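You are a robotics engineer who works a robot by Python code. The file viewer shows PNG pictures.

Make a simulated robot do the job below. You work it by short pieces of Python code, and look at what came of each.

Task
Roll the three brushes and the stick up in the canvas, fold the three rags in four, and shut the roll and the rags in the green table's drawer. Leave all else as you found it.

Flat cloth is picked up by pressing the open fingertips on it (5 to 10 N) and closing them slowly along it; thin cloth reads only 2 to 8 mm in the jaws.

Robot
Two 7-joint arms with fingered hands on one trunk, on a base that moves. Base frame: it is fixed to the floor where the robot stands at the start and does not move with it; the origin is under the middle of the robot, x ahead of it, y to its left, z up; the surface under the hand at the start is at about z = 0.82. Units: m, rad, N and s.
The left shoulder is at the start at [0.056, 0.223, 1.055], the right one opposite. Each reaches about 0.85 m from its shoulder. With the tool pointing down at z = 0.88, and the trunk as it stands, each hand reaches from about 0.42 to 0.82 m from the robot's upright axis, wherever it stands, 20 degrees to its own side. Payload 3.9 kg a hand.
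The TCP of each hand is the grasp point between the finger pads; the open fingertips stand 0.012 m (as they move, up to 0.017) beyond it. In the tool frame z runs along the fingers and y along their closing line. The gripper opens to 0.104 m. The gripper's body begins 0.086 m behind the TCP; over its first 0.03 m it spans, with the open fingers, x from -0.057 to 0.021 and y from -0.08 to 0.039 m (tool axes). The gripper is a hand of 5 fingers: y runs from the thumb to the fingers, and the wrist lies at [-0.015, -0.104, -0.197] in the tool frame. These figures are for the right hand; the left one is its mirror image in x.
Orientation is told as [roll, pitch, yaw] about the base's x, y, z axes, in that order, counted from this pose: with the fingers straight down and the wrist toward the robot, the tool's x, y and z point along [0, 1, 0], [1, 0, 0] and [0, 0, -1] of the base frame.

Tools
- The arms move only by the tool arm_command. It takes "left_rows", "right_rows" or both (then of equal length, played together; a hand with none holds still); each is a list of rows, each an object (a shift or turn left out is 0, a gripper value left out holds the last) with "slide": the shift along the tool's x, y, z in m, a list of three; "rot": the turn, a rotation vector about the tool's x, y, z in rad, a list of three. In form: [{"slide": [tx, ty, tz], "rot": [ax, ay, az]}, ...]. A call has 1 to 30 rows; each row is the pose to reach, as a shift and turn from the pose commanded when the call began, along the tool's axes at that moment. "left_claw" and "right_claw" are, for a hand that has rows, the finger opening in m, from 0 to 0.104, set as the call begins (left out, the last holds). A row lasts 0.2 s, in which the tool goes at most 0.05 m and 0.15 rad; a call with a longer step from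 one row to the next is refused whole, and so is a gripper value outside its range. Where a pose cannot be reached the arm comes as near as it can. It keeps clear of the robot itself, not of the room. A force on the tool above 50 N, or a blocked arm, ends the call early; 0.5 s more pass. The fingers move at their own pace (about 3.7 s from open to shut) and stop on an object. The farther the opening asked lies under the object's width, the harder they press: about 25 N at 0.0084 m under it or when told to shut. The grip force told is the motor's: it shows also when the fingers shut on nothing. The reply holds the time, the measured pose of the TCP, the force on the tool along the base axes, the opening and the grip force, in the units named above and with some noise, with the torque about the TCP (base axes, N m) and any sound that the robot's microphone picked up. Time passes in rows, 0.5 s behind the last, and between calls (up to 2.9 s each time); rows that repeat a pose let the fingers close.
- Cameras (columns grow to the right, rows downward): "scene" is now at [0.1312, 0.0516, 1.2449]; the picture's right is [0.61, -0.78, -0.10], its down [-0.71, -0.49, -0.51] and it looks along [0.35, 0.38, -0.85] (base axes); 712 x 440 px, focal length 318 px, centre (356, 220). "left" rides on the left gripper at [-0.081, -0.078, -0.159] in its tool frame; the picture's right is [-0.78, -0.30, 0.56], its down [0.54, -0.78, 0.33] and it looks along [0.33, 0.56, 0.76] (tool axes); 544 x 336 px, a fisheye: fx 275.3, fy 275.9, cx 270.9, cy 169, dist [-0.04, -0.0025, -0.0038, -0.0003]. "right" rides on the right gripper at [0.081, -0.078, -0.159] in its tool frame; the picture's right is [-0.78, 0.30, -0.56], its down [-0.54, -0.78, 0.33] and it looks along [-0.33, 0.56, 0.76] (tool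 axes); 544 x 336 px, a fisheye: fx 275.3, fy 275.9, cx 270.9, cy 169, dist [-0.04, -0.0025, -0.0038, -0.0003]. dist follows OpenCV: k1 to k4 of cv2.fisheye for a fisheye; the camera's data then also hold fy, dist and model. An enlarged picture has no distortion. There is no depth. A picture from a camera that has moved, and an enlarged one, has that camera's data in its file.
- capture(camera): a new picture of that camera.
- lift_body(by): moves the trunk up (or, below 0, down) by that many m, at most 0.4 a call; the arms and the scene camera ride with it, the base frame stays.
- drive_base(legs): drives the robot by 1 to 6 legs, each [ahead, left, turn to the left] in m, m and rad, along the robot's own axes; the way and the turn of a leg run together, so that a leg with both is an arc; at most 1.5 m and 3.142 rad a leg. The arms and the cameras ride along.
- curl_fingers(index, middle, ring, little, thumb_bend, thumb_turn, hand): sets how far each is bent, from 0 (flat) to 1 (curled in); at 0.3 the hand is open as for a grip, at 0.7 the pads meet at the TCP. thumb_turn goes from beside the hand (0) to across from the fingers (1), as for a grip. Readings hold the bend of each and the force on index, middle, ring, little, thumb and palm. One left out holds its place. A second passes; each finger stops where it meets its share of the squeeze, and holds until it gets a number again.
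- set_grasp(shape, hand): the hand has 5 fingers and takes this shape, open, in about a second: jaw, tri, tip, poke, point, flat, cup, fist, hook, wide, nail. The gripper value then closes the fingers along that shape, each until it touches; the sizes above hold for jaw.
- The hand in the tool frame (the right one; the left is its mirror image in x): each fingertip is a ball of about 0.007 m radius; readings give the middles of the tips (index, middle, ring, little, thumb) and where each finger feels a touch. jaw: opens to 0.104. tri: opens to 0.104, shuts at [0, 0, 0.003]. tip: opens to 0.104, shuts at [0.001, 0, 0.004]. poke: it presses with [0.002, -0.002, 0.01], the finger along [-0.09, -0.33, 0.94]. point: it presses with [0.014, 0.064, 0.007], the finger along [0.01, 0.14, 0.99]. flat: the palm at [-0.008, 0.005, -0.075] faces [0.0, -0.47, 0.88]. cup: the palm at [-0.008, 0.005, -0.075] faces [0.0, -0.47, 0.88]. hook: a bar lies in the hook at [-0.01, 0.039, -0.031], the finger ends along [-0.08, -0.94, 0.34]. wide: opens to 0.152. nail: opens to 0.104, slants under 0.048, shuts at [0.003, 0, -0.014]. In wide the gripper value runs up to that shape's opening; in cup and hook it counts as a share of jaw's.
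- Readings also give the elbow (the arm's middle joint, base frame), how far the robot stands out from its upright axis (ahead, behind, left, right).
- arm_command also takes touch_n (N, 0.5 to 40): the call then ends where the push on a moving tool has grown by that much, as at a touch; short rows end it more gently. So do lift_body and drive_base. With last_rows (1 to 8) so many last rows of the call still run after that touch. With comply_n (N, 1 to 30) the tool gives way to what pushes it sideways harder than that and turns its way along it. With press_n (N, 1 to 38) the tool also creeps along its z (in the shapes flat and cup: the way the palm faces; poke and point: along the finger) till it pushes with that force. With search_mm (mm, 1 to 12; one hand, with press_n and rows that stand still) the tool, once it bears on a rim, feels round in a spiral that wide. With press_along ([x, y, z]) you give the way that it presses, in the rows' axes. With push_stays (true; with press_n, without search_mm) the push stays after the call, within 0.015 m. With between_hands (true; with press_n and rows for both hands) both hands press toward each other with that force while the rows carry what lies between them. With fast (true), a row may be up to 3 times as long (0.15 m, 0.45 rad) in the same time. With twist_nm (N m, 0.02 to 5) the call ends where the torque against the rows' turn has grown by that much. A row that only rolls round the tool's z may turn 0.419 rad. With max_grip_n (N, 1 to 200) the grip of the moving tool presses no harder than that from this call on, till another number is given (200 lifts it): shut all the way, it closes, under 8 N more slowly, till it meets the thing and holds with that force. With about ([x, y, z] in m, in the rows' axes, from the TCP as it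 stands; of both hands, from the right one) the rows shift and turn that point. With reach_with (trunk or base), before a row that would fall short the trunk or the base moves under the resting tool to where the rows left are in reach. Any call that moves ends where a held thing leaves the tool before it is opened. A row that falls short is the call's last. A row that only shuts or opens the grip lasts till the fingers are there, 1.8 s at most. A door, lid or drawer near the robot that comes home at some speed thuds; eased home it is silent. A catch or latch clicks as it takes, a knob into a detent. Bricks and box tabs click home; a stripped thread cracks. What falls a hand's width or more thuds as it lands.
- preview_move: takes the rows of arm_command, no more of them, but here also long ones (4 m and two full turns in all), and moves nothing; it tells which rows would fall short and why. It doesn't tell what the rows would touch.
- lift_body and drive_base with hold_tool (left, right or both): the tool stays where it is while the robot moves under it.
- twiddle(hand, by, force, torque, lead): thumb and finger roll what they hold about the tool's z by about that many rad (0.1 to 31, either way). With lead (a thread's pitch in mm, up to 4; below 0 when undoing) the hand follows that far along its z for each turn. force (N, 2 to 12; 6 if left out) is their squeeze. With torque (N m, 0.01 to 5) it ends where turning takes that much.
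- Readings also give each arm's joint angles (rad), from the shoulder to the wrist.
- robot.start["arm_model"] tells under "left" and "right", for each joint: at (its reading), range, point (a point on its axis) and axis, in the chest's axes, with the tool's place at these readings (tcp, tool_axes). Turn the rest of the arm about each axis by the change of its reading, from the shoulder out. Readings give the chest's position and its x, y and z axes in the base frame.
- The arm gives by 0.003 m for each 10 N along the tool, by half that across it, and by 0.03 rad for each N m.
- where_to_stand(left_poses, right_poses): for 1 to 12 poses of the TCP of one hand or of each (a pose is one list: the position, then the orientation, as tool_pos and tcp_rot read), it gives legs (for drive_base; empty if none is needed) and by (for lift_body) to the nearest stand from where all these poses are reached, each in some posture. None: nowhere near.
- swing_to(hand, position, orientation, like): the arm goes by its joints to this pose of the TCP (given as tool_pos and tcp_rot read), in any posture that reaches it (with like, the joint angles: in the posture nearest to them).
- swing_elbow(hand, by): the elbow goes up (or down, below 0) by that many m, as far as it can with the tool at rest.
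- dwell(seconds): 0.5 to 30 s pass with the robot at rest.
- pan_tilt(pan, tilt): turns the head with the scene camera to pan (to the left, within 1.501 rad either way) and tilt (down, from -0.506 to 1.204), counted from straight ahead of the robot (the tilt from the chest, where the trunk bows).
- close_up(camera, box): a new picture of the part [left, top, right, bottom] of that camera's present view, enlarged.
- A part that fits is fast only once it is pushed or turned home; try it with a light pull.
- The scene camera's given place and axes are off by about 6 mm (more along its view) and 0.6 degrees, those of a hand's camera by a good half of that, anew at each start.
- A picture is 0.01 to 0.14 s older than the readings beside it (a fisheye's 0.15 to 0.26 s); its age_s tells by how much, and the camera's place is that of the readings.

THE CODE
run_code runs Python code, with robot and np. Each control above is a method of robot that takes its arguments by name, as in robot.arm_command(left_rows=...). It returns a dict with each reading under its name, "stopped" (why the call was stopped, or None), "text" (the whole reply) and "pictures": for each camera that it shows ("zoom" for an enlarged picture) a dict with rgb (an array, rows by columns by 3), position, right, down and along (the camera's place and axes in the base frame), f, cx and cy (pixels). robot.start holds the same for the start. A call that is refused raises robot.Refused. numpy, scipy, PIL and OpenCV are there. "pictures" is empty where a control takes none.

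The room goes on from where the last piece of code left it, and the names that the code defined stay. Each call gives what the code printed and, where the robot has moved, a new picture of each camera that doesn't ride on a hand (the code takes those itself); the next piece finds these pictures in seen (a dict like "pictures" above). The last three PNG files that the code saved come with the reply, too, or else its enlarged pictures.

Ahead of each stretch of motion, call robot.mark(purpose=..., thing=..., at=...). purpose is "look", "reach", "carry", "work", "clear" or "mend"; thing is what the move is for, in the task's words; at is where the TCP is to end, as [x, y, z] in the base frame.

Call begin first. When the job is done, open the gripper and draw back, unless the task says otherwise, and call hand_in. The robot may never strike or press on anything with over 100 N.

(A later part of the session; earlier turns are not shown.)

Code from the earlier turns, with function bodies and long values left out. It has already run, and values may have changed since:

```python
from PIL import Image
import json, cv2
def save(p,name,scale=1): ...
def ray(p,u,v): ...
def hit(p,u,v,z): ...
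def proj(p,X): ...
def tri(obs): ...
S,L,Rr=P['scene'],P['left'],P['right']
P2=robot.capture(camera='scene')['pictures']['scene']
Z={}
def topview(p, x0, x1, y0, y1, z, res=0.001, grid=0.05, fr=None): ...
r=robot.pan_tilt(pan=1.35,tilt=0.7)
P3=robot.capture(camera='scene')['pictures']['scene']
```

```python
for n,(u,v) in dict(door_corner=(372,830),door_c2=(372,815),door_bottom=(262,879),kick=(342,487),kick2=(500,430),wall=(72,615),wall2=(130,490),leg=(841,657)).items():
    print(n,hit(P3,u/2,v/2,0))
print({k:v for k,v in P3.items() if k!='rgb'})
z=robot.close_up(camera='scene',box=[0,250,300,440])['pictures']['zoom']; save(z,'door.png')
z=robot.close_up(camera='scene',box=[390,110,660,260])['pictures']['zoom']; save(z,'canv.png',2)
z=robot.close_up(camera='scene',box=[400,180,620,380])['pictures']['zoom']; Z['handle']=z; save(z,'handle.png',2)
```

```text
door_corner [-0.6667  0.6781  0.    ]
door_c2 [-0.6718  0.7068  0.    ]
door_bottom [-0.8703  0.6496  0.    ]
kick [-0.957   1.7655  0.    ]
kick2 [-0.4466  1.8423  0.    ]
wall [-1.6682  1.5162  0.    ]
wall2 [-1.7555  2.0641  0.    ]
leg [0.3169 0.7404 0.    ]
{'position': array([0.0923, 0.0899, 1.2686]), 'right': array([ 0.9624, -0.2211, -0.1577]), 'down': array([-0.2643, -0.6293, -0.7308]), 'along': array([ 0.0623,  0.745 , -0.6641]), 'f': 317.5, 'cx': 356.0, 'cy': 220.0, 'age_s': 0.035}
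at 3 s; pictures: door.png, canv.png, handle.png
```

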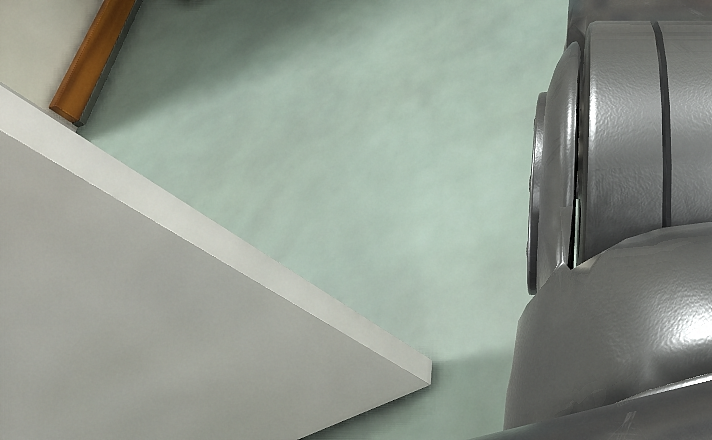

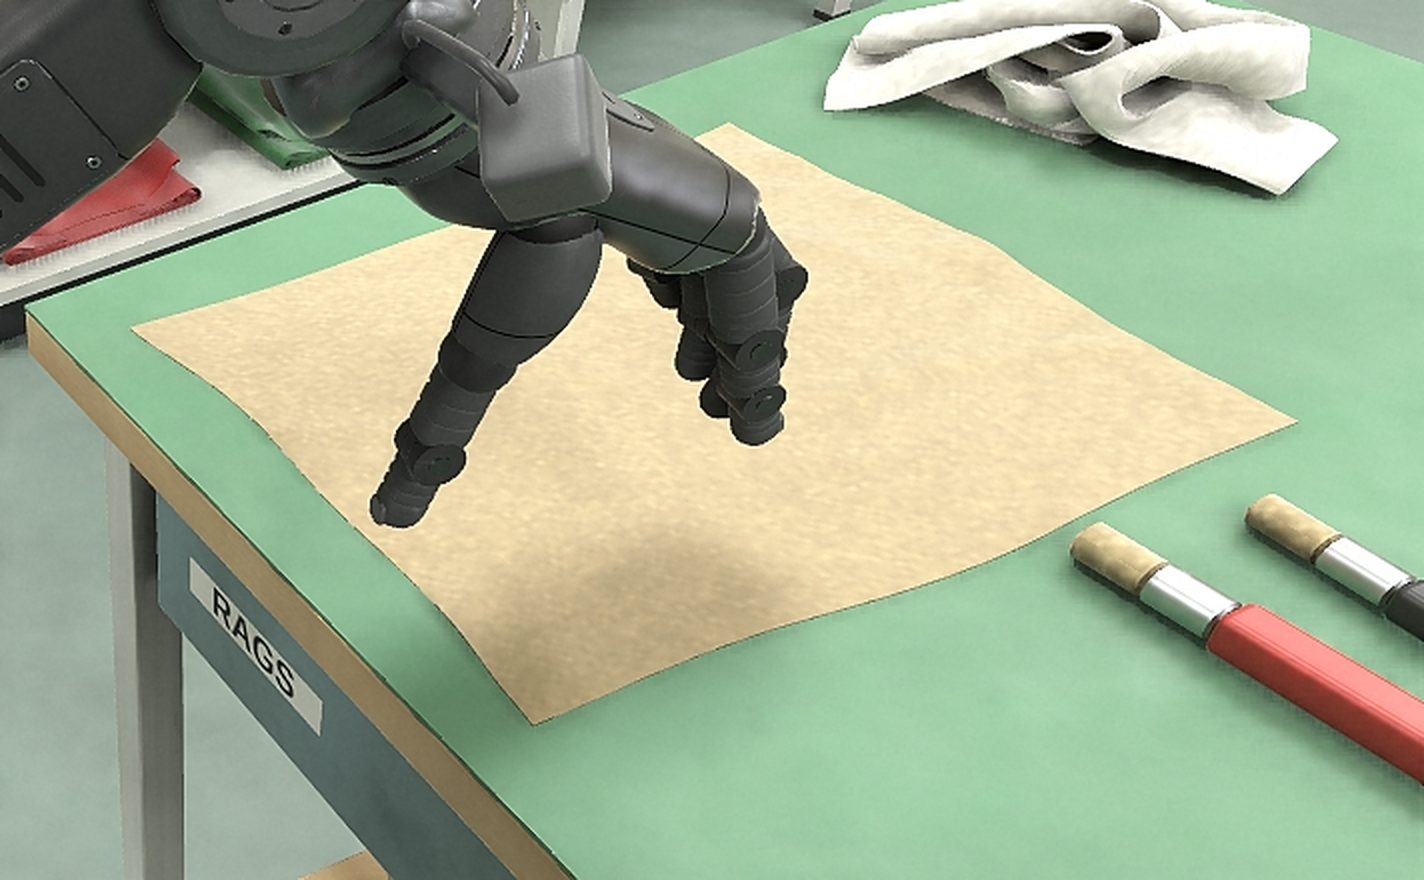

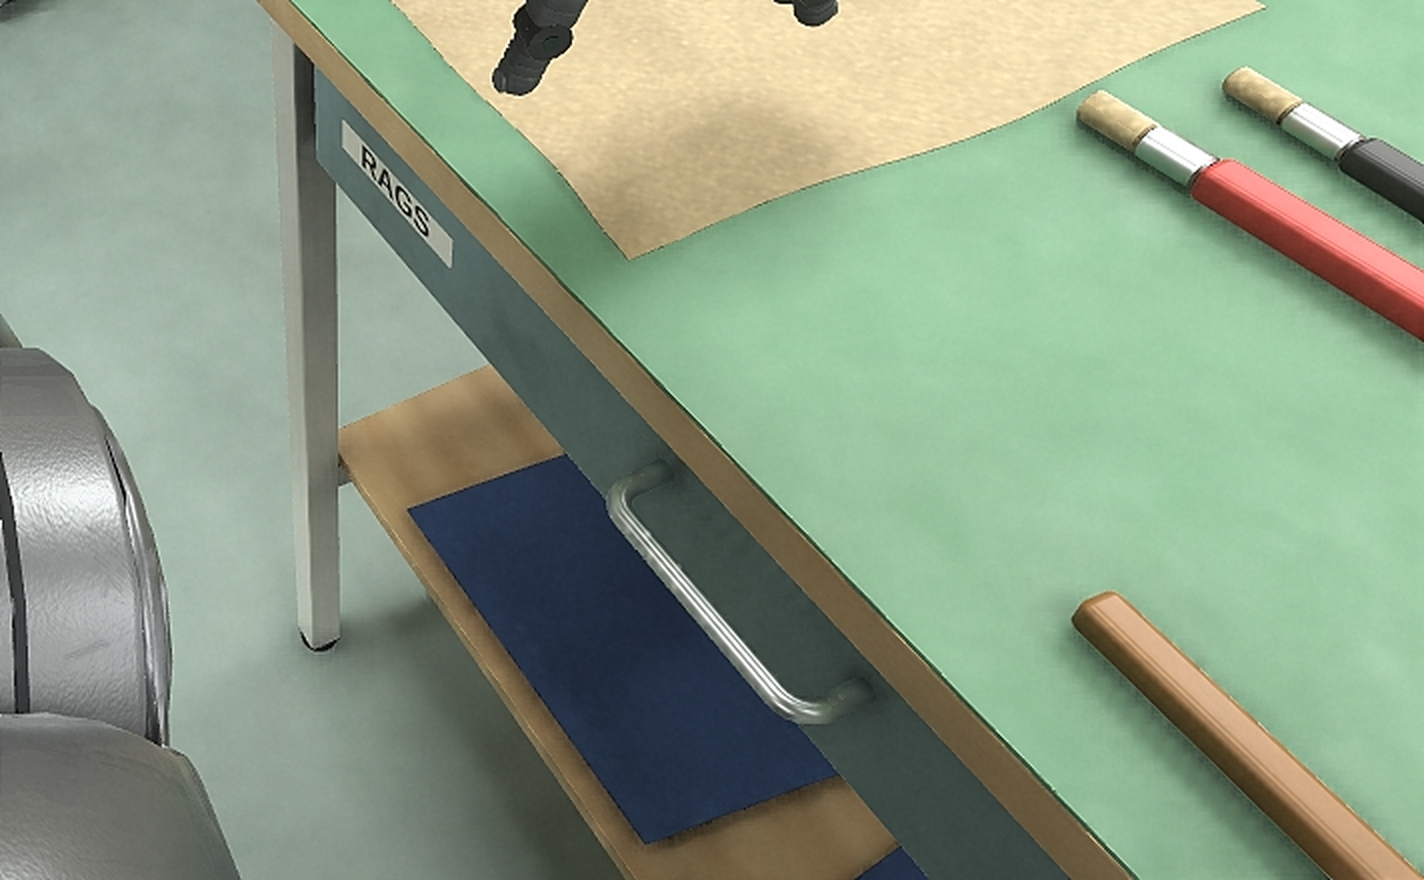

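```python
lib = r'''
import numpy as np, cv2
from PIL import Image
from scipy.spatial.transform import Rotation as Rot, Slerp
from scipy.optimize import least_squares
from scipy.interpolate import PchipInterpolator
H=0.137; O=np.array([0.3415,0.3528,0.0]); ZT=0.82
RT=Rot.from_euler('z',H).as_matrix()
R0=np.array([[0,1,0],[1,0,0],[0,0,-1.]]).T
def T(u,v=None,h=None):
    q=np.array([u,v,h],float) if v is not None else np.asarray(u,float)
    return q@RT.T+O+np.array([0,0,ZT])
def Ti(X): return (np.asarray(X,float)-O-np.array([0,0,ZT]))@RT
def ori(yaw=0,pitch=0,roll=0):
    "degrees, table frame: roll about the closing line first, then pitch, then yaw"
    return RT@Rot.from_euler('xyz',[roll,pitch,yaw],degrees=True).as_matrix()@R0
def orii(R):
    e=Rot.from_matrix(RT.T@R@R0.T).as_euler('xyz',degrees=True); return np.round(e[::-1],1)
def rpy(R): return Rot.from_matrix(R@R0.T).as_euler('xyz')
def Rof(e): return Rot.from_euler('xyz',e).as_matrix()@R0
ST={'r':None,'cmd':{}}
def meas(h,r=None):
    r=r or ST['r']; return np.array(r[h+'_tool_pos'],float),Rof(r[h+'_tcp_rot'])
def upd(r,sync=('left','right')):
    ST['r']=r
    for h in sync: ST['cmd'][h]=meas(h,r)
    return r
def show(r=None,hands=('left','right'),fing=False):
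    r=r or ST['r']
    if r.get('stopped'): print('STOPPED:',r['stopped'])
    for h in hands:
        p,R=meas(h,r)
        print(h,'uvh',Ti(p),'ypr',orii(R),'F',np.round(np.array(r[h+'_ft_force'])@RT,1),'w',r[h+'_grip_width'],'gf',r[h+'_finger_force'],'ff',r[h+'_finger forces'],'q',np.round(r[h+'_joint angles'],2))
        if fing: print('  tips',np.round(Ti(p+np.array(r[h+'_fingertips'])@R.T),4).tolist(),'bend',r[h+'_bend'])
    known=('time_s','left_','right_','trunk travel','robot x','stands out','chest ','head pan')
    for l in r['text'].split('\n'):
        if not l.startswith(known) or 'touch' in l.split(':')[0]: print('  >',l)
def W(u,v,h,yaw=0,pitch=0,roll=0): return (T(u,v,h),ori(yaw,pitch,roll))
def dense(start,wps,N=40):
    pts=[start]+list(wps)
    Pp=np.array([p for p,_ in pts]); Rs=Rot.from_matrix(np.array([R for _,R in pts]))
    d=[max(np.linalg.norm(Pp[i+1]-Pp[i]),(Rs[i+1]*Rs[i].inv()).magnitude()/3*0.5,1e-4) for i in range(len(pts)-1)]
    s=np.r_[0,np.cumsum(d)]
    k=np.linspace(0,len(pts)-1,N*(len(pts)-1)+1); ss=np.interp(k,np.arange(len(pts)),s)
    pp=T(PchipInterpolator(s,Ti(Pp))(ss)) if len(pts)>2 else Pp[0]+np.outer(ss/s[-1],Pp[1]-Pp[0])
    return pp,Slerp(s,Rs)(np.clip(ss,0,s[-1]))
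def plan(paths,step=0.04,astep=0.13,n=None,ease=True,lock=False):
    D={h:dense(ST['cmd'][h],w) for h,w in paths.items()}
    C={}
    for h,(pp,rr) in D.items():
        C[h]=np.maximum(np.linalg.norm(np.diff(pp,axis=0),axis=1)/step,(rr[1:]*rr[:-1].inv()).magnitude()/astep)+1e-9
    if lock:
        c=np.max(list(C.values()),0); C={h:c for h in C}
    C={h:np.r_[0,np.cumsum(c)] for h,c in C.items()}
    tot=max(c[-1] for c in C.values())
    m=max(int(np.ceil(tot+(1.0 if ease and tot>1 else 0)-1e-6)),1,n or 1)
    w=np.ones(m)
    if ease and m>=3: w[0]=w[-1]=0.5
    fr=np.cumsum(w)/w.sum()
    out={}
    for h,(pp,rr) in D.items():
        k=np.interp(fr*C[h][-1],C[h],np.arange(len(pp)))
        pos=np.stack([np.interp(k,np.arange(len(pp)),pp[:,j]) for j in range(3)],1)
        out[h]=list(zip(pos,Slerp(np.arange(len(pp)),rr)(np.clip(k,0,len(pp)-1)).as_matrix()))
    return out
def torows(h,poses,base=None):
    p0,Rr=base or ST['cmd'][h]
    return [dict(slide=[float(x) for x in Rr.T@(p-p0)],rot=[float(x) for x in Rot.from_matrix(Rr.T@R).as_rotvec()]) for p,R in poses]
def run(out,lc=None,rc=None,hold=0,quiet=False,**kw):
    out={h:list(v)+[v[-1]]*hold for h,v in out.items()}
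    m=len(next(iter(out.values()))); i=0
    nch=int(np.ceil(m/30)); sz=int(np.ceil(m/nch))
    while i<m:
        a={h+'_rows':torows(h,v[i:i+sz]) for h,v in out.items()}
        if i==0:
            if lc is not None: a['left_claw']=lc
            if rc is not None: a['right_claw']=rc
        r=robot.arm_command(**a,**kw); ST['r']=r
        special=r.get('stopped') or any(k in kw for k in('press_n','comply_n','reach_with'))
        for h,v in out.items():
            tgt=v[min(i+sz,m)-1]; pm,Rm=meas(h,r)
            F=np.array(r[h+'_ft_force']); nf=np.linalg.norm(F)
            if special or nf<2.0 or np.linalg.norm(pm-tgt[0])>0.012:
                if nf>=2.0:
                    ft=Rm.T@F; pm=pm-Rm@(ft*np.array([0.00015,0.00015,0.0003]))
                ST['cmd'][h]=(pm,Rm)
            else: ST['cmd'][h]=tgt
        if r.get('stopped'): break
        i+=sz
    if not quiet: show(r,hands=list(out))
    return r
def move(left=None,right=None,lc=None,rc=None,step=0.04,astep=0.13,n=None,ease=True,lock=False,**kw):
    paths={h:w for h,w in(('left',left),('right',right)) if w}
    return run(plan(paths,step,astep,n,ease,lock),lc,rc,**kw)
def prev(left=None,right=None):
    a={h+'_rows':torows(h,w) for h,w in(('left',left),('right',right)) if w}
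    print(robot.preview_move(**a)['text'])
def cur(h,du=0,dv=0,dh=0):
    p,R=ST['cmd'][h]; return (p+RT@np.array([du,dv,dh]),R)
def mark(purpose,thing,w): robot.mark(purpose=purpose,thing=thing,at=[float(x) for x in (w[0] if isinstance(w,tuple) else w)])
def cap(c): return robot.capture(camera=c)['pictures'][c]
def zoom(c,b): return robot.close_up(camera=c,box=[int(round(x)) for x in b])['pictures']['zoom']
def hitT(p,u,v,h=0): return Ti(hit(p,u,v,ZT+h))
def top(p,u0,u1,v0,v1,h=0,res=0.001,grid=0.05):
    return topview(p,u0,u1,v0,v1,h,res,grid,fr=T)
AM=robot.start['arm_model']
def fk(h,q,chest=None):
    m=AM[h]; Rm=np.eye(3); t=np.zeros(3); pts=[]
    for i in range(7):
        a=np.array(m['axis'][i]); a=a/np.linalg.norm(a); p=np.array(m['point'][i])
        pts.append(Rm@p+t)
        Ri=Rot.from_rotvec(a*(q[i]-m['at'][i])).as_matrix()
        t=Rm@(p-Ri@p)+t; Rm=Rm@Ri
    p=Rm@np.array(m['tcp'])+t; R=Rm@np.array(m['tool_axes']).T
    c,Rc=chest or chest_now()
    return c+Rc@p,Rc@R,c+np.array(pts)@Rc.T
def chest_now(): return np.array(ST['r']['chest position']),np.array(ST['r']['chest axes']).T
def chest_at(u,v,dyaw=0):
    c,Rc=chest_now(); x,y,hd=ST['r']['robot x, y, heading']
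    Rz=Rot.from_euler('z',H+dyaw-hd).as_matrix(); b=T(u,v,0); b[2]=0
    return b+Rz@(c-np.array([x,y,0])),Rz@Rc
def ik(h,w,q0=None,chest=None):
    q0=np.array(q0 if q0 is not None else ST['r'][h+'_joint angles']); rg=np.array(AM[h]['range'])
    def f(q):
        p,R,_=fk(h,q,chest); return np.r_[(p-w[0]),0.2*Rot.from_matrix(R@w[1].T).as_rotvec(),0.002*(q-q0)]
    s=least_squares(f,np.clip(q0,rg[:,0]+0.031,rg[:,1]-0.031),bounds=(rg[:,0]+0.03,rg[:,1]-0.03),max_nfev=60)
    return s.x,float(np.linalg.norm(s.fun[:6]))
'''
exec(lib); open('lib.py','w').write(lib)
upd(r); show()
for h in('left','right'):
    p,R,pts=fk(h,r[h+'_joint angles']); print(p,rpy(R),pts[[1,3,5]])
zb=Z['brush']
for n,pp,hh in [('red',[(160,203),(265,227),(543,277)],0.0095),('black',[(252,133),(354,157),(660,227)],0.008),('green',[(789,205),(917,226),(1270,283)],0.0065),('stick',[(337,648),(825,810)],0.007)]:
    print(n,[hitT(zb,u/2,v/2,hh) for u,v in pp])
print('red from left cam',hitT(L,561/2,178/2,0.0095),hitT(L,618/2,125/2,0.0095),hitT(L,742/2,24/2,0.0095))
print('black from left cam',hitT(L,541/2,125/2,0.008),hitT(L,595/2,82/2,0.008))
print('stick L',hitT(L,965/2,172/2,0.007),'R',hitT(Rr,224/2,550/2,0.007))
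print('green R',hitT(Rr,437/2,6/2,0.0065),hitT(Rr,624/2,120/2,0.0065))
print('canvas L', hitT(L,725/2,465/2), hitT(L,492/2,128/2))
```

```text
left uvh [0.0533 0.1115 0.085 ] ypr [-7.8  0.1 -0.2] F [-0.1  0.   0. ] w 0.1035 gf 0.0 ff [0.0, 0.0, 0.0, 0.0, 0.0, 0.1] q [-0.23  1.16  0.89  2.12  1.3  -1.52  0.22]
right uvh [ 0.1147 -0.3496  0.0162] ypr [-7.8  0.2 -0.1] F [ 0.1 -0.   0.1] w 0.1037 gf 0.1 ff [0.0, 0.0, 0.0, 0.1, 0.0, 0.0] q [ 1.45  0.26 -1.33  1.85 -2.45  1.73 -1.74]
[0.3783 0.4687 0.9066] [-0.0024 -0.0002  0.0009] [[0.0561 0.2231 1.0547]
 [0.0223 0.5291 0.9409]
 [0.2738 0.484  1.1038]]
[0.5024 0.0201 0.8375] [ 0.0003  0.0016 -0.0004] [[ 0.0562 -0.223   1.0548]
 [ 0.3661 -0.2891  0.9695]
 [ 0.3982  0.0051  1.0348]]
red [array([0.2416, 0.0756, 0.0095]), array([0.2406, 0.0234, 0.0095]), array([ 0.246 , -0.1   ,  0.0095])]
black [array([0.3024, 0.0609, 0.008 ]), array([0.2993, 0.0079, 0.008 ]), array([ 0.2924, -0.135 ,  0.008 ])]
green [array([ 0.3241, -0.1813,  0.0065]), array([ 0.3259, -0.2333,  0.0065]), array([ 0.3309, -0.3645,  0.0065])]
stick [array([ 0.0515, -0.0963,  0.007 ]), array([ 0.0473, -0.2571,  0.007 ])]
red from left cam [0.2342 0.0554 0.0095] [0.236  0.0044 0.0095] [ 0.2348 -0.1104  0.0095]
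black from left cam [0.295  0.0408 0.008 ] [ 0.2907 -0.0097  0.008 ]
stick L [ 0.0538 -0.1105  0.007 ] R [ 0.0451 -0.2623  0.007 ]
green R [ 0.3245 -0.2378  0.0065] [ 0.332  -0.3712  0.0065]
canvas L [0.0303 0.0778 0.    ] [0.3508 0.0711 0.    ]
at 3 s; pictures: none, as the robot has not moved
```

```python
prev(left=[W(0.264,-0.055,0.07),W(0.264,-0.055,0.015),W(0.2,0.1,0.07),W(0.165,0.215,0.015)])
prev(right=[W(0.049,-0.18,0.06,-2),W(0.049,-0.18,0.015,-2),W(0.30,-0.28,0.06,2),W(0.30,-0.28,0.015,2)])
for w in [W(0.264,-0.055,0.015),W(0.165,0.215,0.015)]: print(ik('left',w))
for w in [W(0.049,-0.18,0.015,-2),W(0.30,-0.28,0.015,2)]: print(ik('right',w))
for ub in(-0.42,-0.36):
  ch=chest_at(ub,0.23)
  q0=np.array(ST['r']['left_joint angles']); q0[4:]*=1
  for u in(0.05,0.15,0.3):
    for th in(-40,0,40):
        q,e=ik('left',W(u,0.33,0.02,0,th),q0,ch); print(ub,u,th,np.round(q,2),round(e,4),np.round(Ti(fk('left',q,ch)[2][3]),2))
```

```text
every row is in reach
left fingertips at the last pose, as now bent (base frame): [[0.533, 0.59, 0.834], [0.532, 0.607, 0.833], [0.531, 0.624, 0.837], [0.526, 0.638, 0.856], [0.417, 0.58, 0.835]]
every row is in reach
right fingertips at the last pose, as now bent (base frame): [[0.732, 0.131, 0.834], [0.736, 0.115, 0.833], [0.739, 0.098, 0.837], [0.739, 0.083, 0.856], [0.618, 0.105, 0.835]]
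(array([-1.0747,  2.1862,  1.0222,  1.6226,  1.2   , -0.8612,  0.9996]), 3.699262014975082e-05)
(array([-0.4499,  1.536 ,  0.5742,  1.53  ,  1.4839, -0.8882,  0.0994]), 5.4456155263950265e-05)
(array([ 1.4504, -0.2054, -1.4165,  1.6483, -2.5018,  1.8281, -1.6068]), 1.3949417077094017e-05)
(array([ 1.5766, -0.2062, -1.278 ,  0.7139, -2.3555,  1.1792, -2.3634]), 0.00010994881351440014)
-0.42 0.05 -40 [ 0.09 -0.01 -0.46  2.41 -0.53 -1.07  0.34] 0.0001 [-0.37  0.44 -0.09]
-0.42 0.05 0 [-1.12  2.51  1.19  2.19  0.97 -1.29  1.7 ] 0.0001 [-0.09  0.63  0.31]
-0.42 0.05 40 [-1.12  2.54  1.2   1.72  1.81 -1.27  1.06] 0.0265 [-0.09  0.62  0.31]
-0.42 0.15 -40 [ 0.36 -0.02 -0.36  2.11 -0.4  -1.03  0.35] 0.0001 [-0.28  0.44 -0.08]
-0.42 0.15 0 [-1.12  2.54  1.15  1.86  1.05 -1.05  1.46] 0.0143 [-0.09  0.62  0.31]
-0.42 0.15 40 [-1.12  2.54  1.17  1.52  1.83 -1.14  0.89] 0.0692 [-0.09  0.62  0.31]
-0.42 0.3 -40 [ 0.72 -0.11 -0.21  1.52 -0.32 -0.79  0.31] 0.0001 [-0.17  0.41 -0.03]
-0.42 0.3 0 [ 1.23 -0.01 -0.38  1.05  0.14 -1.45  0.34] 0.0001 [-0.06  0.44  0.09]
-0.42 0.3 40 [-1.12  2.54  1.12  1.34  1.83 -0.89  0.75] 0.1504 [-0.09  0.62  0.31]
-0.36 0.05 -40 [-0.27 -0.27 -0.48  2.48 -0.66 -0.77  0.12] 0.0175 [-0.41  0.36 -0.06]
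-0.36 0.05 0 [-1.12  2.5   1.2   2.39  0.94 -1.41  1.86] 0.0001 [-0.04  0.63  0.31]
-0.36 0.05 40 [-1.12  2.54  1.22  1.88  1.79 -1.32  1.21] 0.0073 [-0.03  0.62  0.31]
-0.36 0.15 -40 [ 0.21 -0.01 -0.42  2.29 -0.47 -1.07  0.35] 0.0001 [-0.27  0.44 -0.09]
-0.36 0.15 0 [-1.12  2.53  1.18  2.05  1.   -1.21  1.61] 0.0001 [-0.03  0.62  0.31]
-0.36 0.15 40 [-1.12  2.54  1.19  1.64  1.82 -1.23  0.98] 0.0422 [-0.03  0.62  0.31]
-0.36 0.3 -40 [ 0.57 -0.07 -0.28  1.78 -0.34 -0.9   0.33] 0.0001 [-0.15  0.42 -0.06]
-0.36 0.3 0 [-1.12  2.54  1.1   1.63  1.11 -0.8   1.29] 0.0503 [-0.03  0.62  0.31]
-0.36 0.3 40 [-1.12  2.54  1.14  1.4   1.83 -1.    0.79] 0.1159 [-0.03  0.62  0.31]
at 3 s; pictures: scene
```

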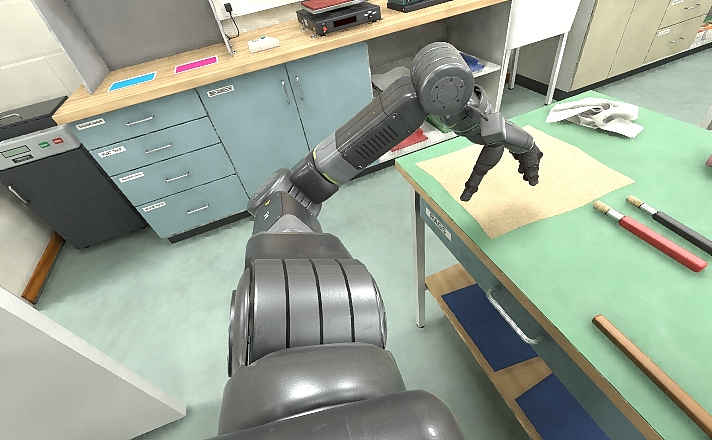

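```python
wl=W(0.264,-0.055,0.06); wr=W(0.049,-0.182,0.05,-2)
mark('reach','brushes and stick',wl)
upd(robot.pan_tilt(pan=0.55,tilt=0.72))
r=move(left=[W(0.17,0.02,0.085,-4),wl],right=[W(0.105,-0.33,0.05,-7),wr],rc=0.04)
show(fing=True)
A1={c:cap(c) for c in('scene','left','right')}
save(A1['left'],'left.png',2); save(A1['right'],'right.png',2)
```

```text
left uvh [ 0.2636 -0.0555  0.0619] ypr [-0.1 -0.1  0.2] F [-0.4 -0.2  0. ] w 0.1037 gf 0.0 ff [0.0, 0.1, 0.0, 0.0, 0.1, 0.1] q [-0.74  2.32  0.65  1.64  1.43 -0.74  1.  ]
right uvh [ 0.0479 -0.1832  0.0517] ypr [-2.1 -0.  -0.1] F [-0.1 -0.6 -0.1] w 0.04 gf 0.0 ff [0.1, 0.0, 0.0, 0.1, 0.1, 0.0] q [ 1.77 -0.18 -1.55  1.68 -2.18  1.69 -1.43]
  > left joints allow a turn about the tool's z of: [1.745, -1.396]
  > right joints allow a turn about the tool's z of: [0.698, -1.222]
left uvh [ 0.2636 -0.0555  0.0619] ypr [-0.1 -0.1  0.2] F [-0.4 -0.2  0. ] w 0.1037 gf 0.0 ff [0.0, 0.1, 0.0, 0.0, 0.1, 0.1] q [-0.74  2.32  0.65  1.64  1.43 -0.74  1.  ]
  tips [[0.3219, -0.061, 0.0591], [0.3225, -0.0449, 0.0579], [0.3238, -0.0275, 0.0623], [0.3207, -0.0126, 0.0804], [0.2044, -0.0557, 0.06]] bend [0.3, 0.3, 0.3, 0.3, 0.3, 0.97]
right uvh [ 0.0479 -0.1832  0.0517] ypr [-2.1 -0.  -0.1] F [-0.1 -0.6 -0.1] w 0.04 gf 0.0 ff [0.1, 0.0, 0.0, 0.1, 0.1, 0.0] q [ 1.77 -0.18 -1.55  1.68 -2.18  1.69 -1.43]
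  tips [[0.0749, -0.1781, 0.048], [0.0738, -0.1956, 0.0473], [0.0751, -0.2114, 0.0526], [0.0762, -0.2274, 0.064], [0.02, -0.1812, 0.0488]] bend [0.55, 0.55, 0.54, 0.55, 0.55, 1.0]
  > left joints allow a turn about the tool's z of: [1.745, -1.396]
  > right joints allow a turn about the tool's z of: [0.698, -1.222]
at 7 s; pictures: scene, left.png, right.png
```

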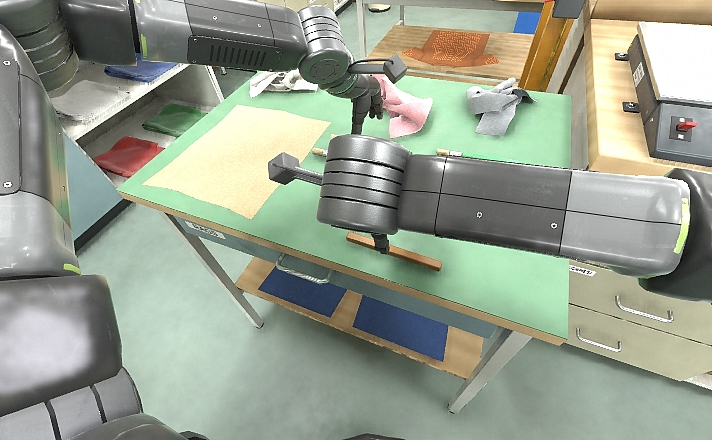

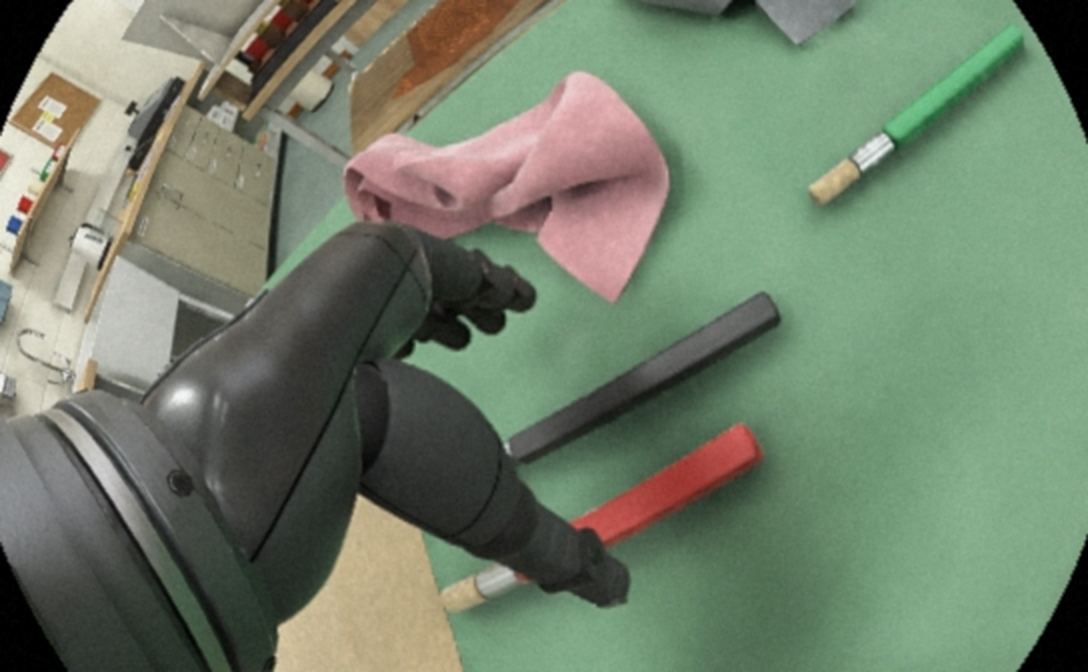

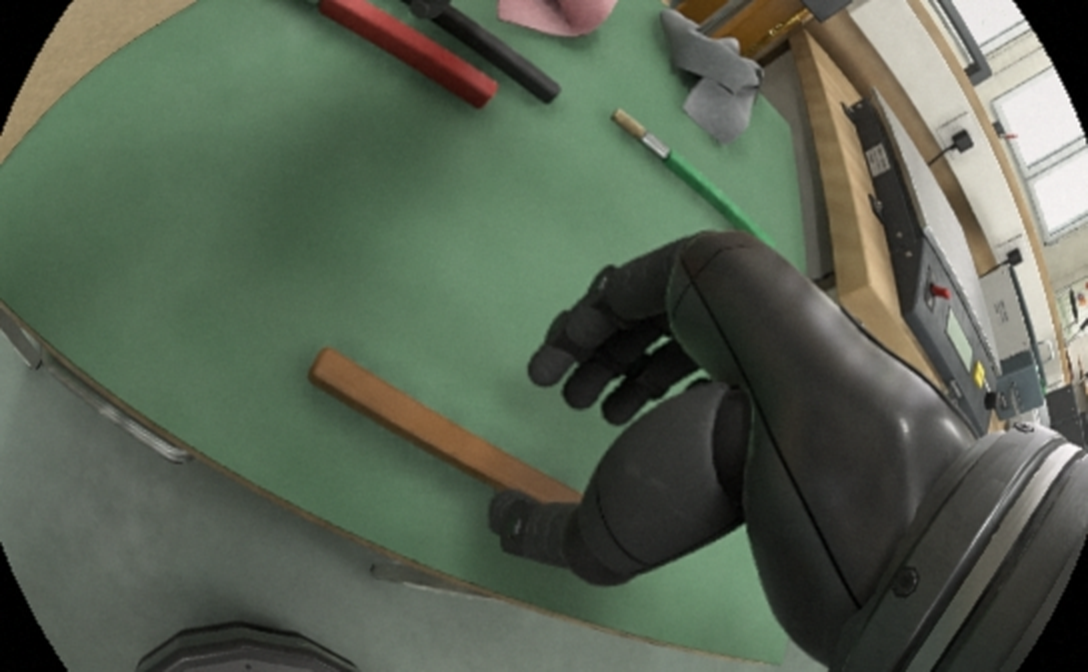

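```python
a=top(A1['left'],0.15,0.45,-0.42,0.12,0.009,res=0.0005)
b=top(A1['right'],-0.05,0.40,-0.42,0.12,0.008,res=0.0005)
Image.fromarray(a).save('a.png'); Image.fromarray(b).save('b.png')
print(tri([(A1['left'],748/2,442/2),(A1['right'],486/2,94/2),(L,738/2,26/2)]))
print(tri([(A1['left'],768/2,309/2),(A1['right'],551/2,92/2)]))
print(tri([(A1['left'],816/2,196/2),(A1['right'],617/2,114/2)]))
```

```text
(array([0.5943, 0.2784, 0.8295]), [0.0018, 0.0036, 0.0029])
(array([0.6406, 0.2508, 0.8345]), [0.0021, 0.0021])
(array([0.6768, 0.2072, 0.836 ]), [0.0007, 0.0007])
at 7 s; pictures: a.png, b.png
```

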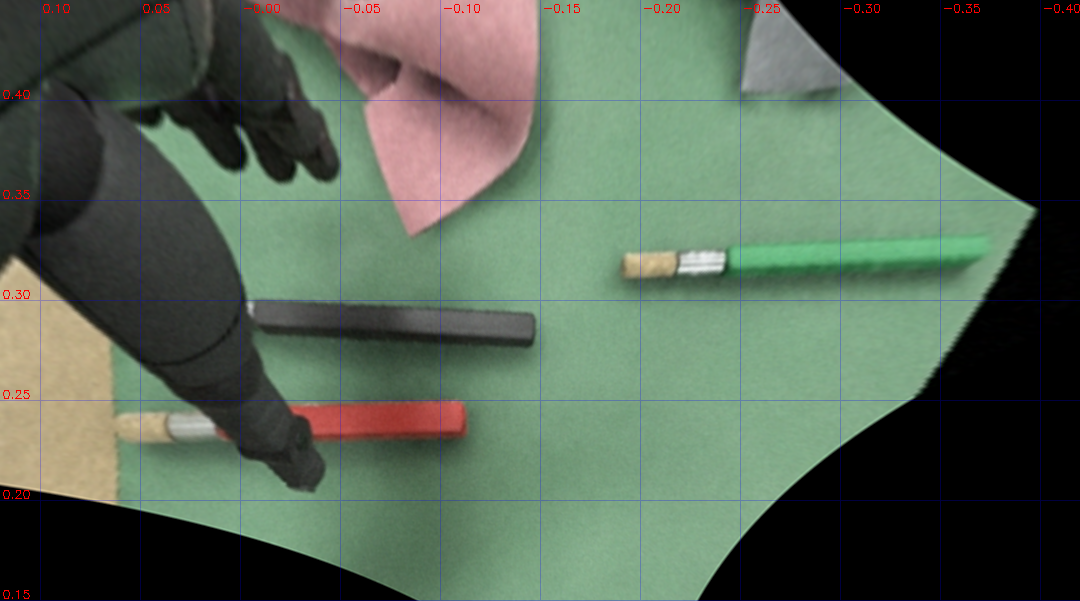

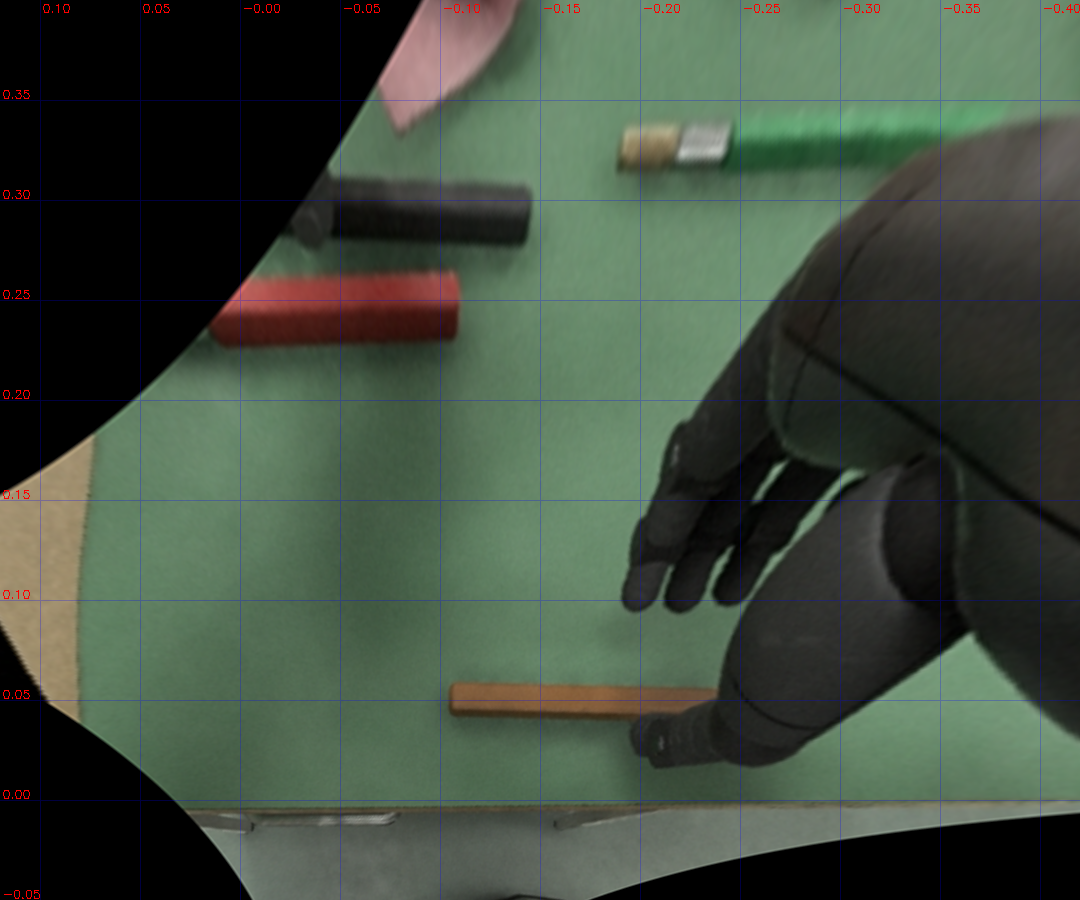

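```python
wl=W(0.264,-0.055,0.02); wr=W(0.049,-0.180,0.02,-1.5)
mark('reach','brushes and stick',W(0.264,-0.055,0.012))
r=move(left=[wl],right=[wr],step=0.02)
r=move(left=[W(0.264,-0.055,0.0)],right=[W(0.049,-0.180,0.0,-1.5)],step=0.003,ease=False,touch_n=2.5)
show(fing=True)
```

```text
left uvh [ 0.2635 -0.0554  0.0202] ypr [-0.1 -0.2 -0.3] F [ 0.4 -0.2 -0.2] w 0.1037 gf 0.1 ff [0.0, 0.1, 0.0, 0.0, 0.1, 0.0] q [-0.82  2.32  0.62  1.64  1.32 -0.66  1.1 ]
right uvh [ 0.0497 -0.1803  0.0193] ypr [-1.5 -0.4 -0.1] F [-0.4 -0.  -0.2] w 0.04 gf 0.1 ff [0.0, 0.0, 0.1, 0.0, 0.0, 0.1] q [ 1.72 -0.18 -1.62  1.67 -2.23  1.64 -1.41]
  > left joints allow a turn about the tool's z of: [1.571, -1.222]
  > right joints allow a turn about the tool's z of: [0.698, -1.222]
STOPPED: stopped in row 5 (left hand): the force on the tool changed by as much as was asked; the commanded pose now lies on the row's line, as far along as the tool got
left uvh [ 0.2647 -0.0549  0.0114] ypr [-0.1  0.   0.1] F [ 0.3 -0.5  0.4] w 0.1037 gf 0.0 ff [0.0, 0.5, 0.0, 0.1, 0.0, 0.0] q [-0.84  2.33  0.62  1.63  1.31 -0.65  1.11]
right uvh [ 0.0492 -0.179   0.0117] ypr [-1.5 -0.1  0.4] F [-0.1 -0.1  0.9] w 0.0403 gf 0.1 ff [0.2, 0.1, 0.1, 0.0, 0.9, 0.0] q [ 1.71 -0.18 -1.63  1.66 -2.24  1.63 -1.4 ]
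  > left_touch: [-, [0.0073, 0.0622, 0.0121], -, -, -]
  > right_touch: [-, -, -, -, [0.0027, -0.0324, 0.0125]]
  > left joints allow a turn about the tool's z of: [0.349, -1.222]
  > right joints allow a turn about the tool's z of: [0.698, -1.222]
  > stopped in row 5 (left hand): the force on the tool changed by as much as was asked; the commanded pose now lies on the row's line, as far along as the tool got
STOPPED: stopped in row 5 (left hand): the force on the tool changed by as much as was asked; the commanded pose now lies on the row's line, as far along as the tool got
left uvh [ 0.2647 -0.0549  0.0114] ypr [-0.1  0.   0.1] F [ 0.3 -0.5  0.4] w 0.1037 gf 0.0 ff [0.0, 0.5, 0.0, 0.1, 0.0, 0.0] q [-0.84  2.33  0.62  1.63  1.31 -0.65  1.11]
  tips [[0.323, -0.0603, 0.0085], [0.3236, -0.0442, 0.0072], [0.3249, -0.0268, 0.0117], [0.3218, -0.012, 0.0297], [0.2055, -0.055, 0.0096]] bend [0.3, 0.3, 0.3, 0.3, 0.3, 0.97]
right uvh [ 0.0492 -0.179   0.0117] ypr [-1.5 -0.1  0.4] F [-0.1 -0.1  0.9] w 0.0403 gf 0.1 ff [0.2, 0.1, 0.1, 0.0, 0.9, 0.0] q [ 1.71 -0.18 -1.63  1.66 -2.24  1.63 -1.4 ]
  tips [[0.0762, -0.1737, 0.0081], [0.0752, -0.1912, 0.0073], [0.0767, -0.207, 0.0124], [0.0778, -0.2231, 0.0237], [0.0213, -0.1772, 0.0088]] bend [0.55, 0.55, 0.54, 0.55, 0.55, 1.0]
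  > left_touch: [-, [0.0073, 0.0622, 0.0121], -, -, -]
  > right_touch: [-, -, -, -, [0.0027, -0.0324, 0.0125]]
  > left joints allow a turn about the tool's z of: [0.349, -1.222]
  > right joints allow a turn about the tool's z of: [0.698, -1.222]
  > stopped in row 5 (left hand): the force on the tool changed by as much as was asked; the commanded pose now lies on the row's line, as far along as the tool got
at 10 s; pictures: scene
```

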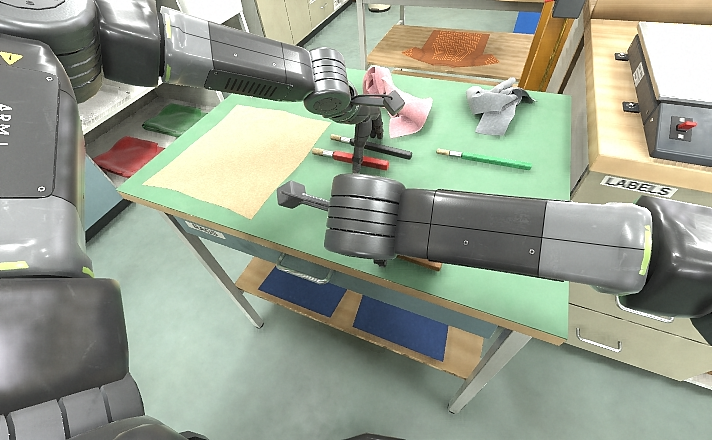

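```python
r=move(left=[W(0.2645,-0.055,0.0128)],right=[W(0.049,-0.179,0.0128,-1.5)],lc=0.0,rc=0.0,max_grip_n=14,n=1,hold=13)
show(fing=True)
A2={c:cap(c) for c in('left','right')}
save(A2['left'],'left.png',2); save(A2['right'],'right.png',2)
```

```text
left uvh [ 0.2637 -0.0548  0.0131] ypr [-0.2  0.1  0.1] F [-0.3 -0.4  0.1] w 0.0255 gf 14.1 ff [6.0, 0.9, 2.1, 0.1, 9.1, 0.0] q [-0.83  2.33  0.62  1.64  1.31 -0.65  1.11]
right uvh [ 0.0487 -0.1797  0.0125] ypr [-1.5  0.2 -0.4] F [-0.1 -0.1 -0.4] w 0.0078 gf 14.0 ff [8.2, 4.6, 1.4, 0.0, 14.1, 0.0] q [ 1.71 -0.19 -1.63  1.66 -2.23  1.63 -1.41]
  > left_touch: [[-0.0062, 0.0118, 0.0042], [0.0105, 0.0098, 0.0027], [0.0274, 0.0091, 0.0005], -, [-0.0001, -0.0191, 0.0032]]
  > right_touch: [[0.007, 0.0065, 0.0034], [-0.0102, 0.0039, 0.0041], [-0.0257, 0.0018, 0.0005], -, [0.0007, -0.0085, 0.0031]]
  > left joints allow a turn about the tool's z of: [0.349, -1.222]
  > right joints allow a turn about the tool's z of: [0.698, -1.222]
left uvh [ 0.2637 -0.0548  0.0131] ypr [-0.2  0.1  0.1] F [-0.3 -0.4  0.1] w 0.0255 gf 14.1 ff [6.0, 0.9, 2.1, 0.1, 9.1, 0.0] q [-0.83  2.33  0.62  1.64  1.31 -0.65  1.11]
  tips [[0.2808, -0.061, 0.0097], [0.2816, -0.0437, 0.0094], [0.278, -0.0265, 0.0119], [0.2786, -0.0112, 0.0247], [0.2395, -0.0564, 0.0102]] bend [0.62, 0.63, 0.65, 0.66, 0.57, 1.0]
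right uvh [ 0.0487 -0.1797  0.0125] ypr [-1.5  0.2 -0.4] F [-0.1 -0.1 -0.4] w 0.0078 gf 14.0 ff [8.2, 4.6, 1.4, 0.0, 14.1, 0.0] q [ 1.71 -0.19 -1.63  1.66 -2.23  1.63 -1.41]
  tips [[0.0593, -0.1746, 0.0081], [0.0573, -0.1902, 0.0091], [0.0552, -0.2072, 0.0126], [0.0538, -0.2229, 0.0249], [0.0335, -0.179, 0.0086]] bend [0.68, 0.69, 0.7, 0.71, 0.65, 1.0]
  > left_touch: [[-0.0062, 0.0118, 0.0042], [0.0105, 0.0098, 0.0027], [0.0274, 0.0091, 0.0005], -, [-0.0001, -0.0191, 0.0032]]
  > right_touch: [[0.007, 0.0065, 0.0034], [-0.0102, 0.0039, 0.0041], [-0.0257, 0.0018, 0.0005], -, [0.0007, -0.0085, 0.0031]]
  > left joints allow a turn about the tool's z of: [0.349, -1.222]
  > right joints allow a turn about the tool's z of: [0.698, -1.222]
at 14 s; pictures: scene, left.png, right.png
```

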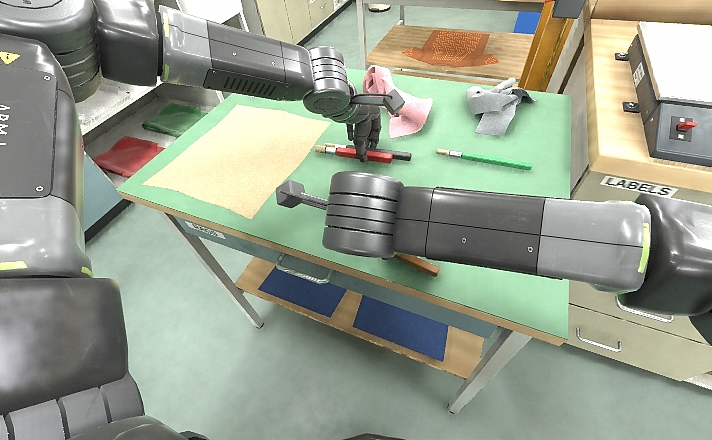

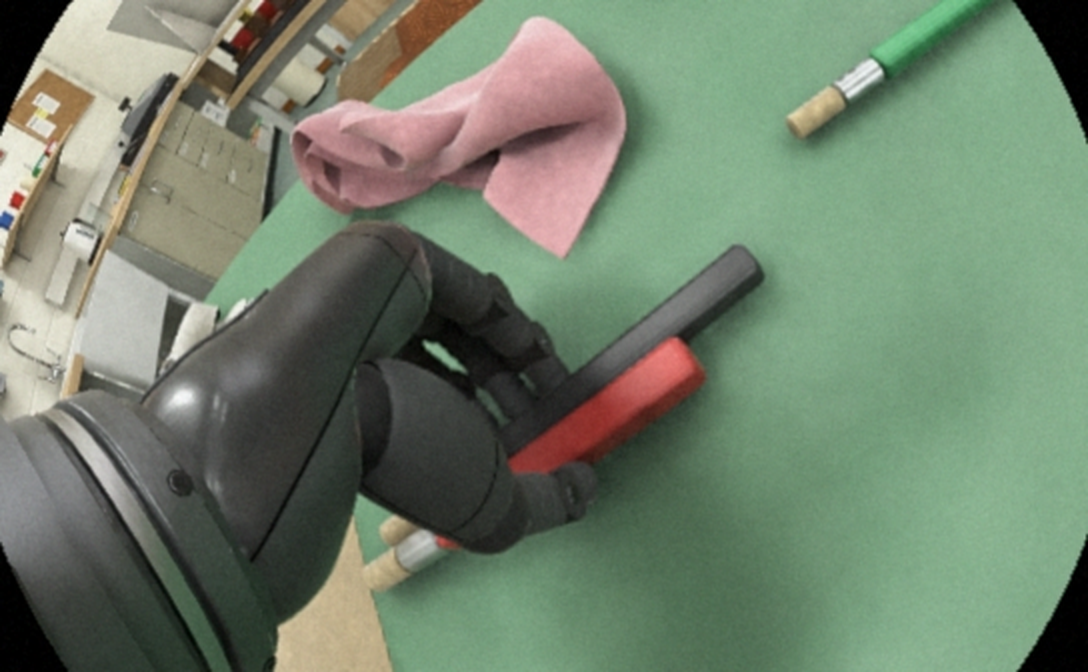

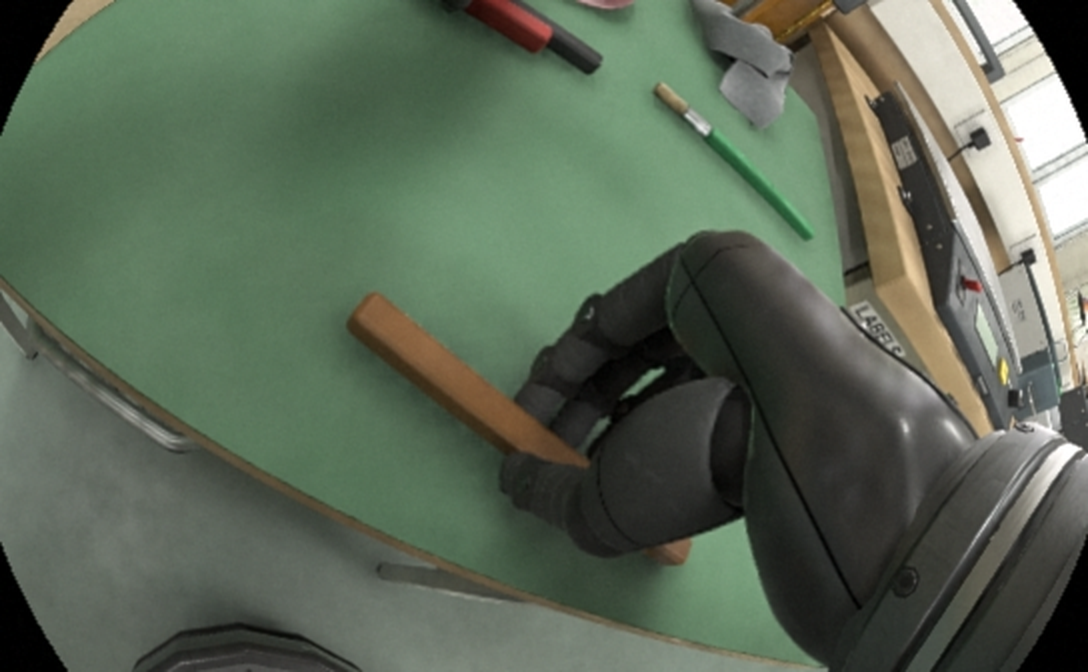

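```python
a=top(A2['left'],0.15,0.40,-0.42,0.12,0.009,res=0.0005)
b=top(A2['right'],-0.05,0.40,-0.42,0.12,0.007,res=0.0005)
Image.fromarray(a).save('a.png'); Image.fromarray(b).save('b.png')
S4=cap('scene')
zc=zoom('scene',[110,85,360,240])
c=top(zc,-0.05,0.45,0.0,0.5,0.0,res=0.0007); Image.fromarray(c).save('c.png')
```

```text
at 17 s; pictures: a.png, b.png, c.png
```

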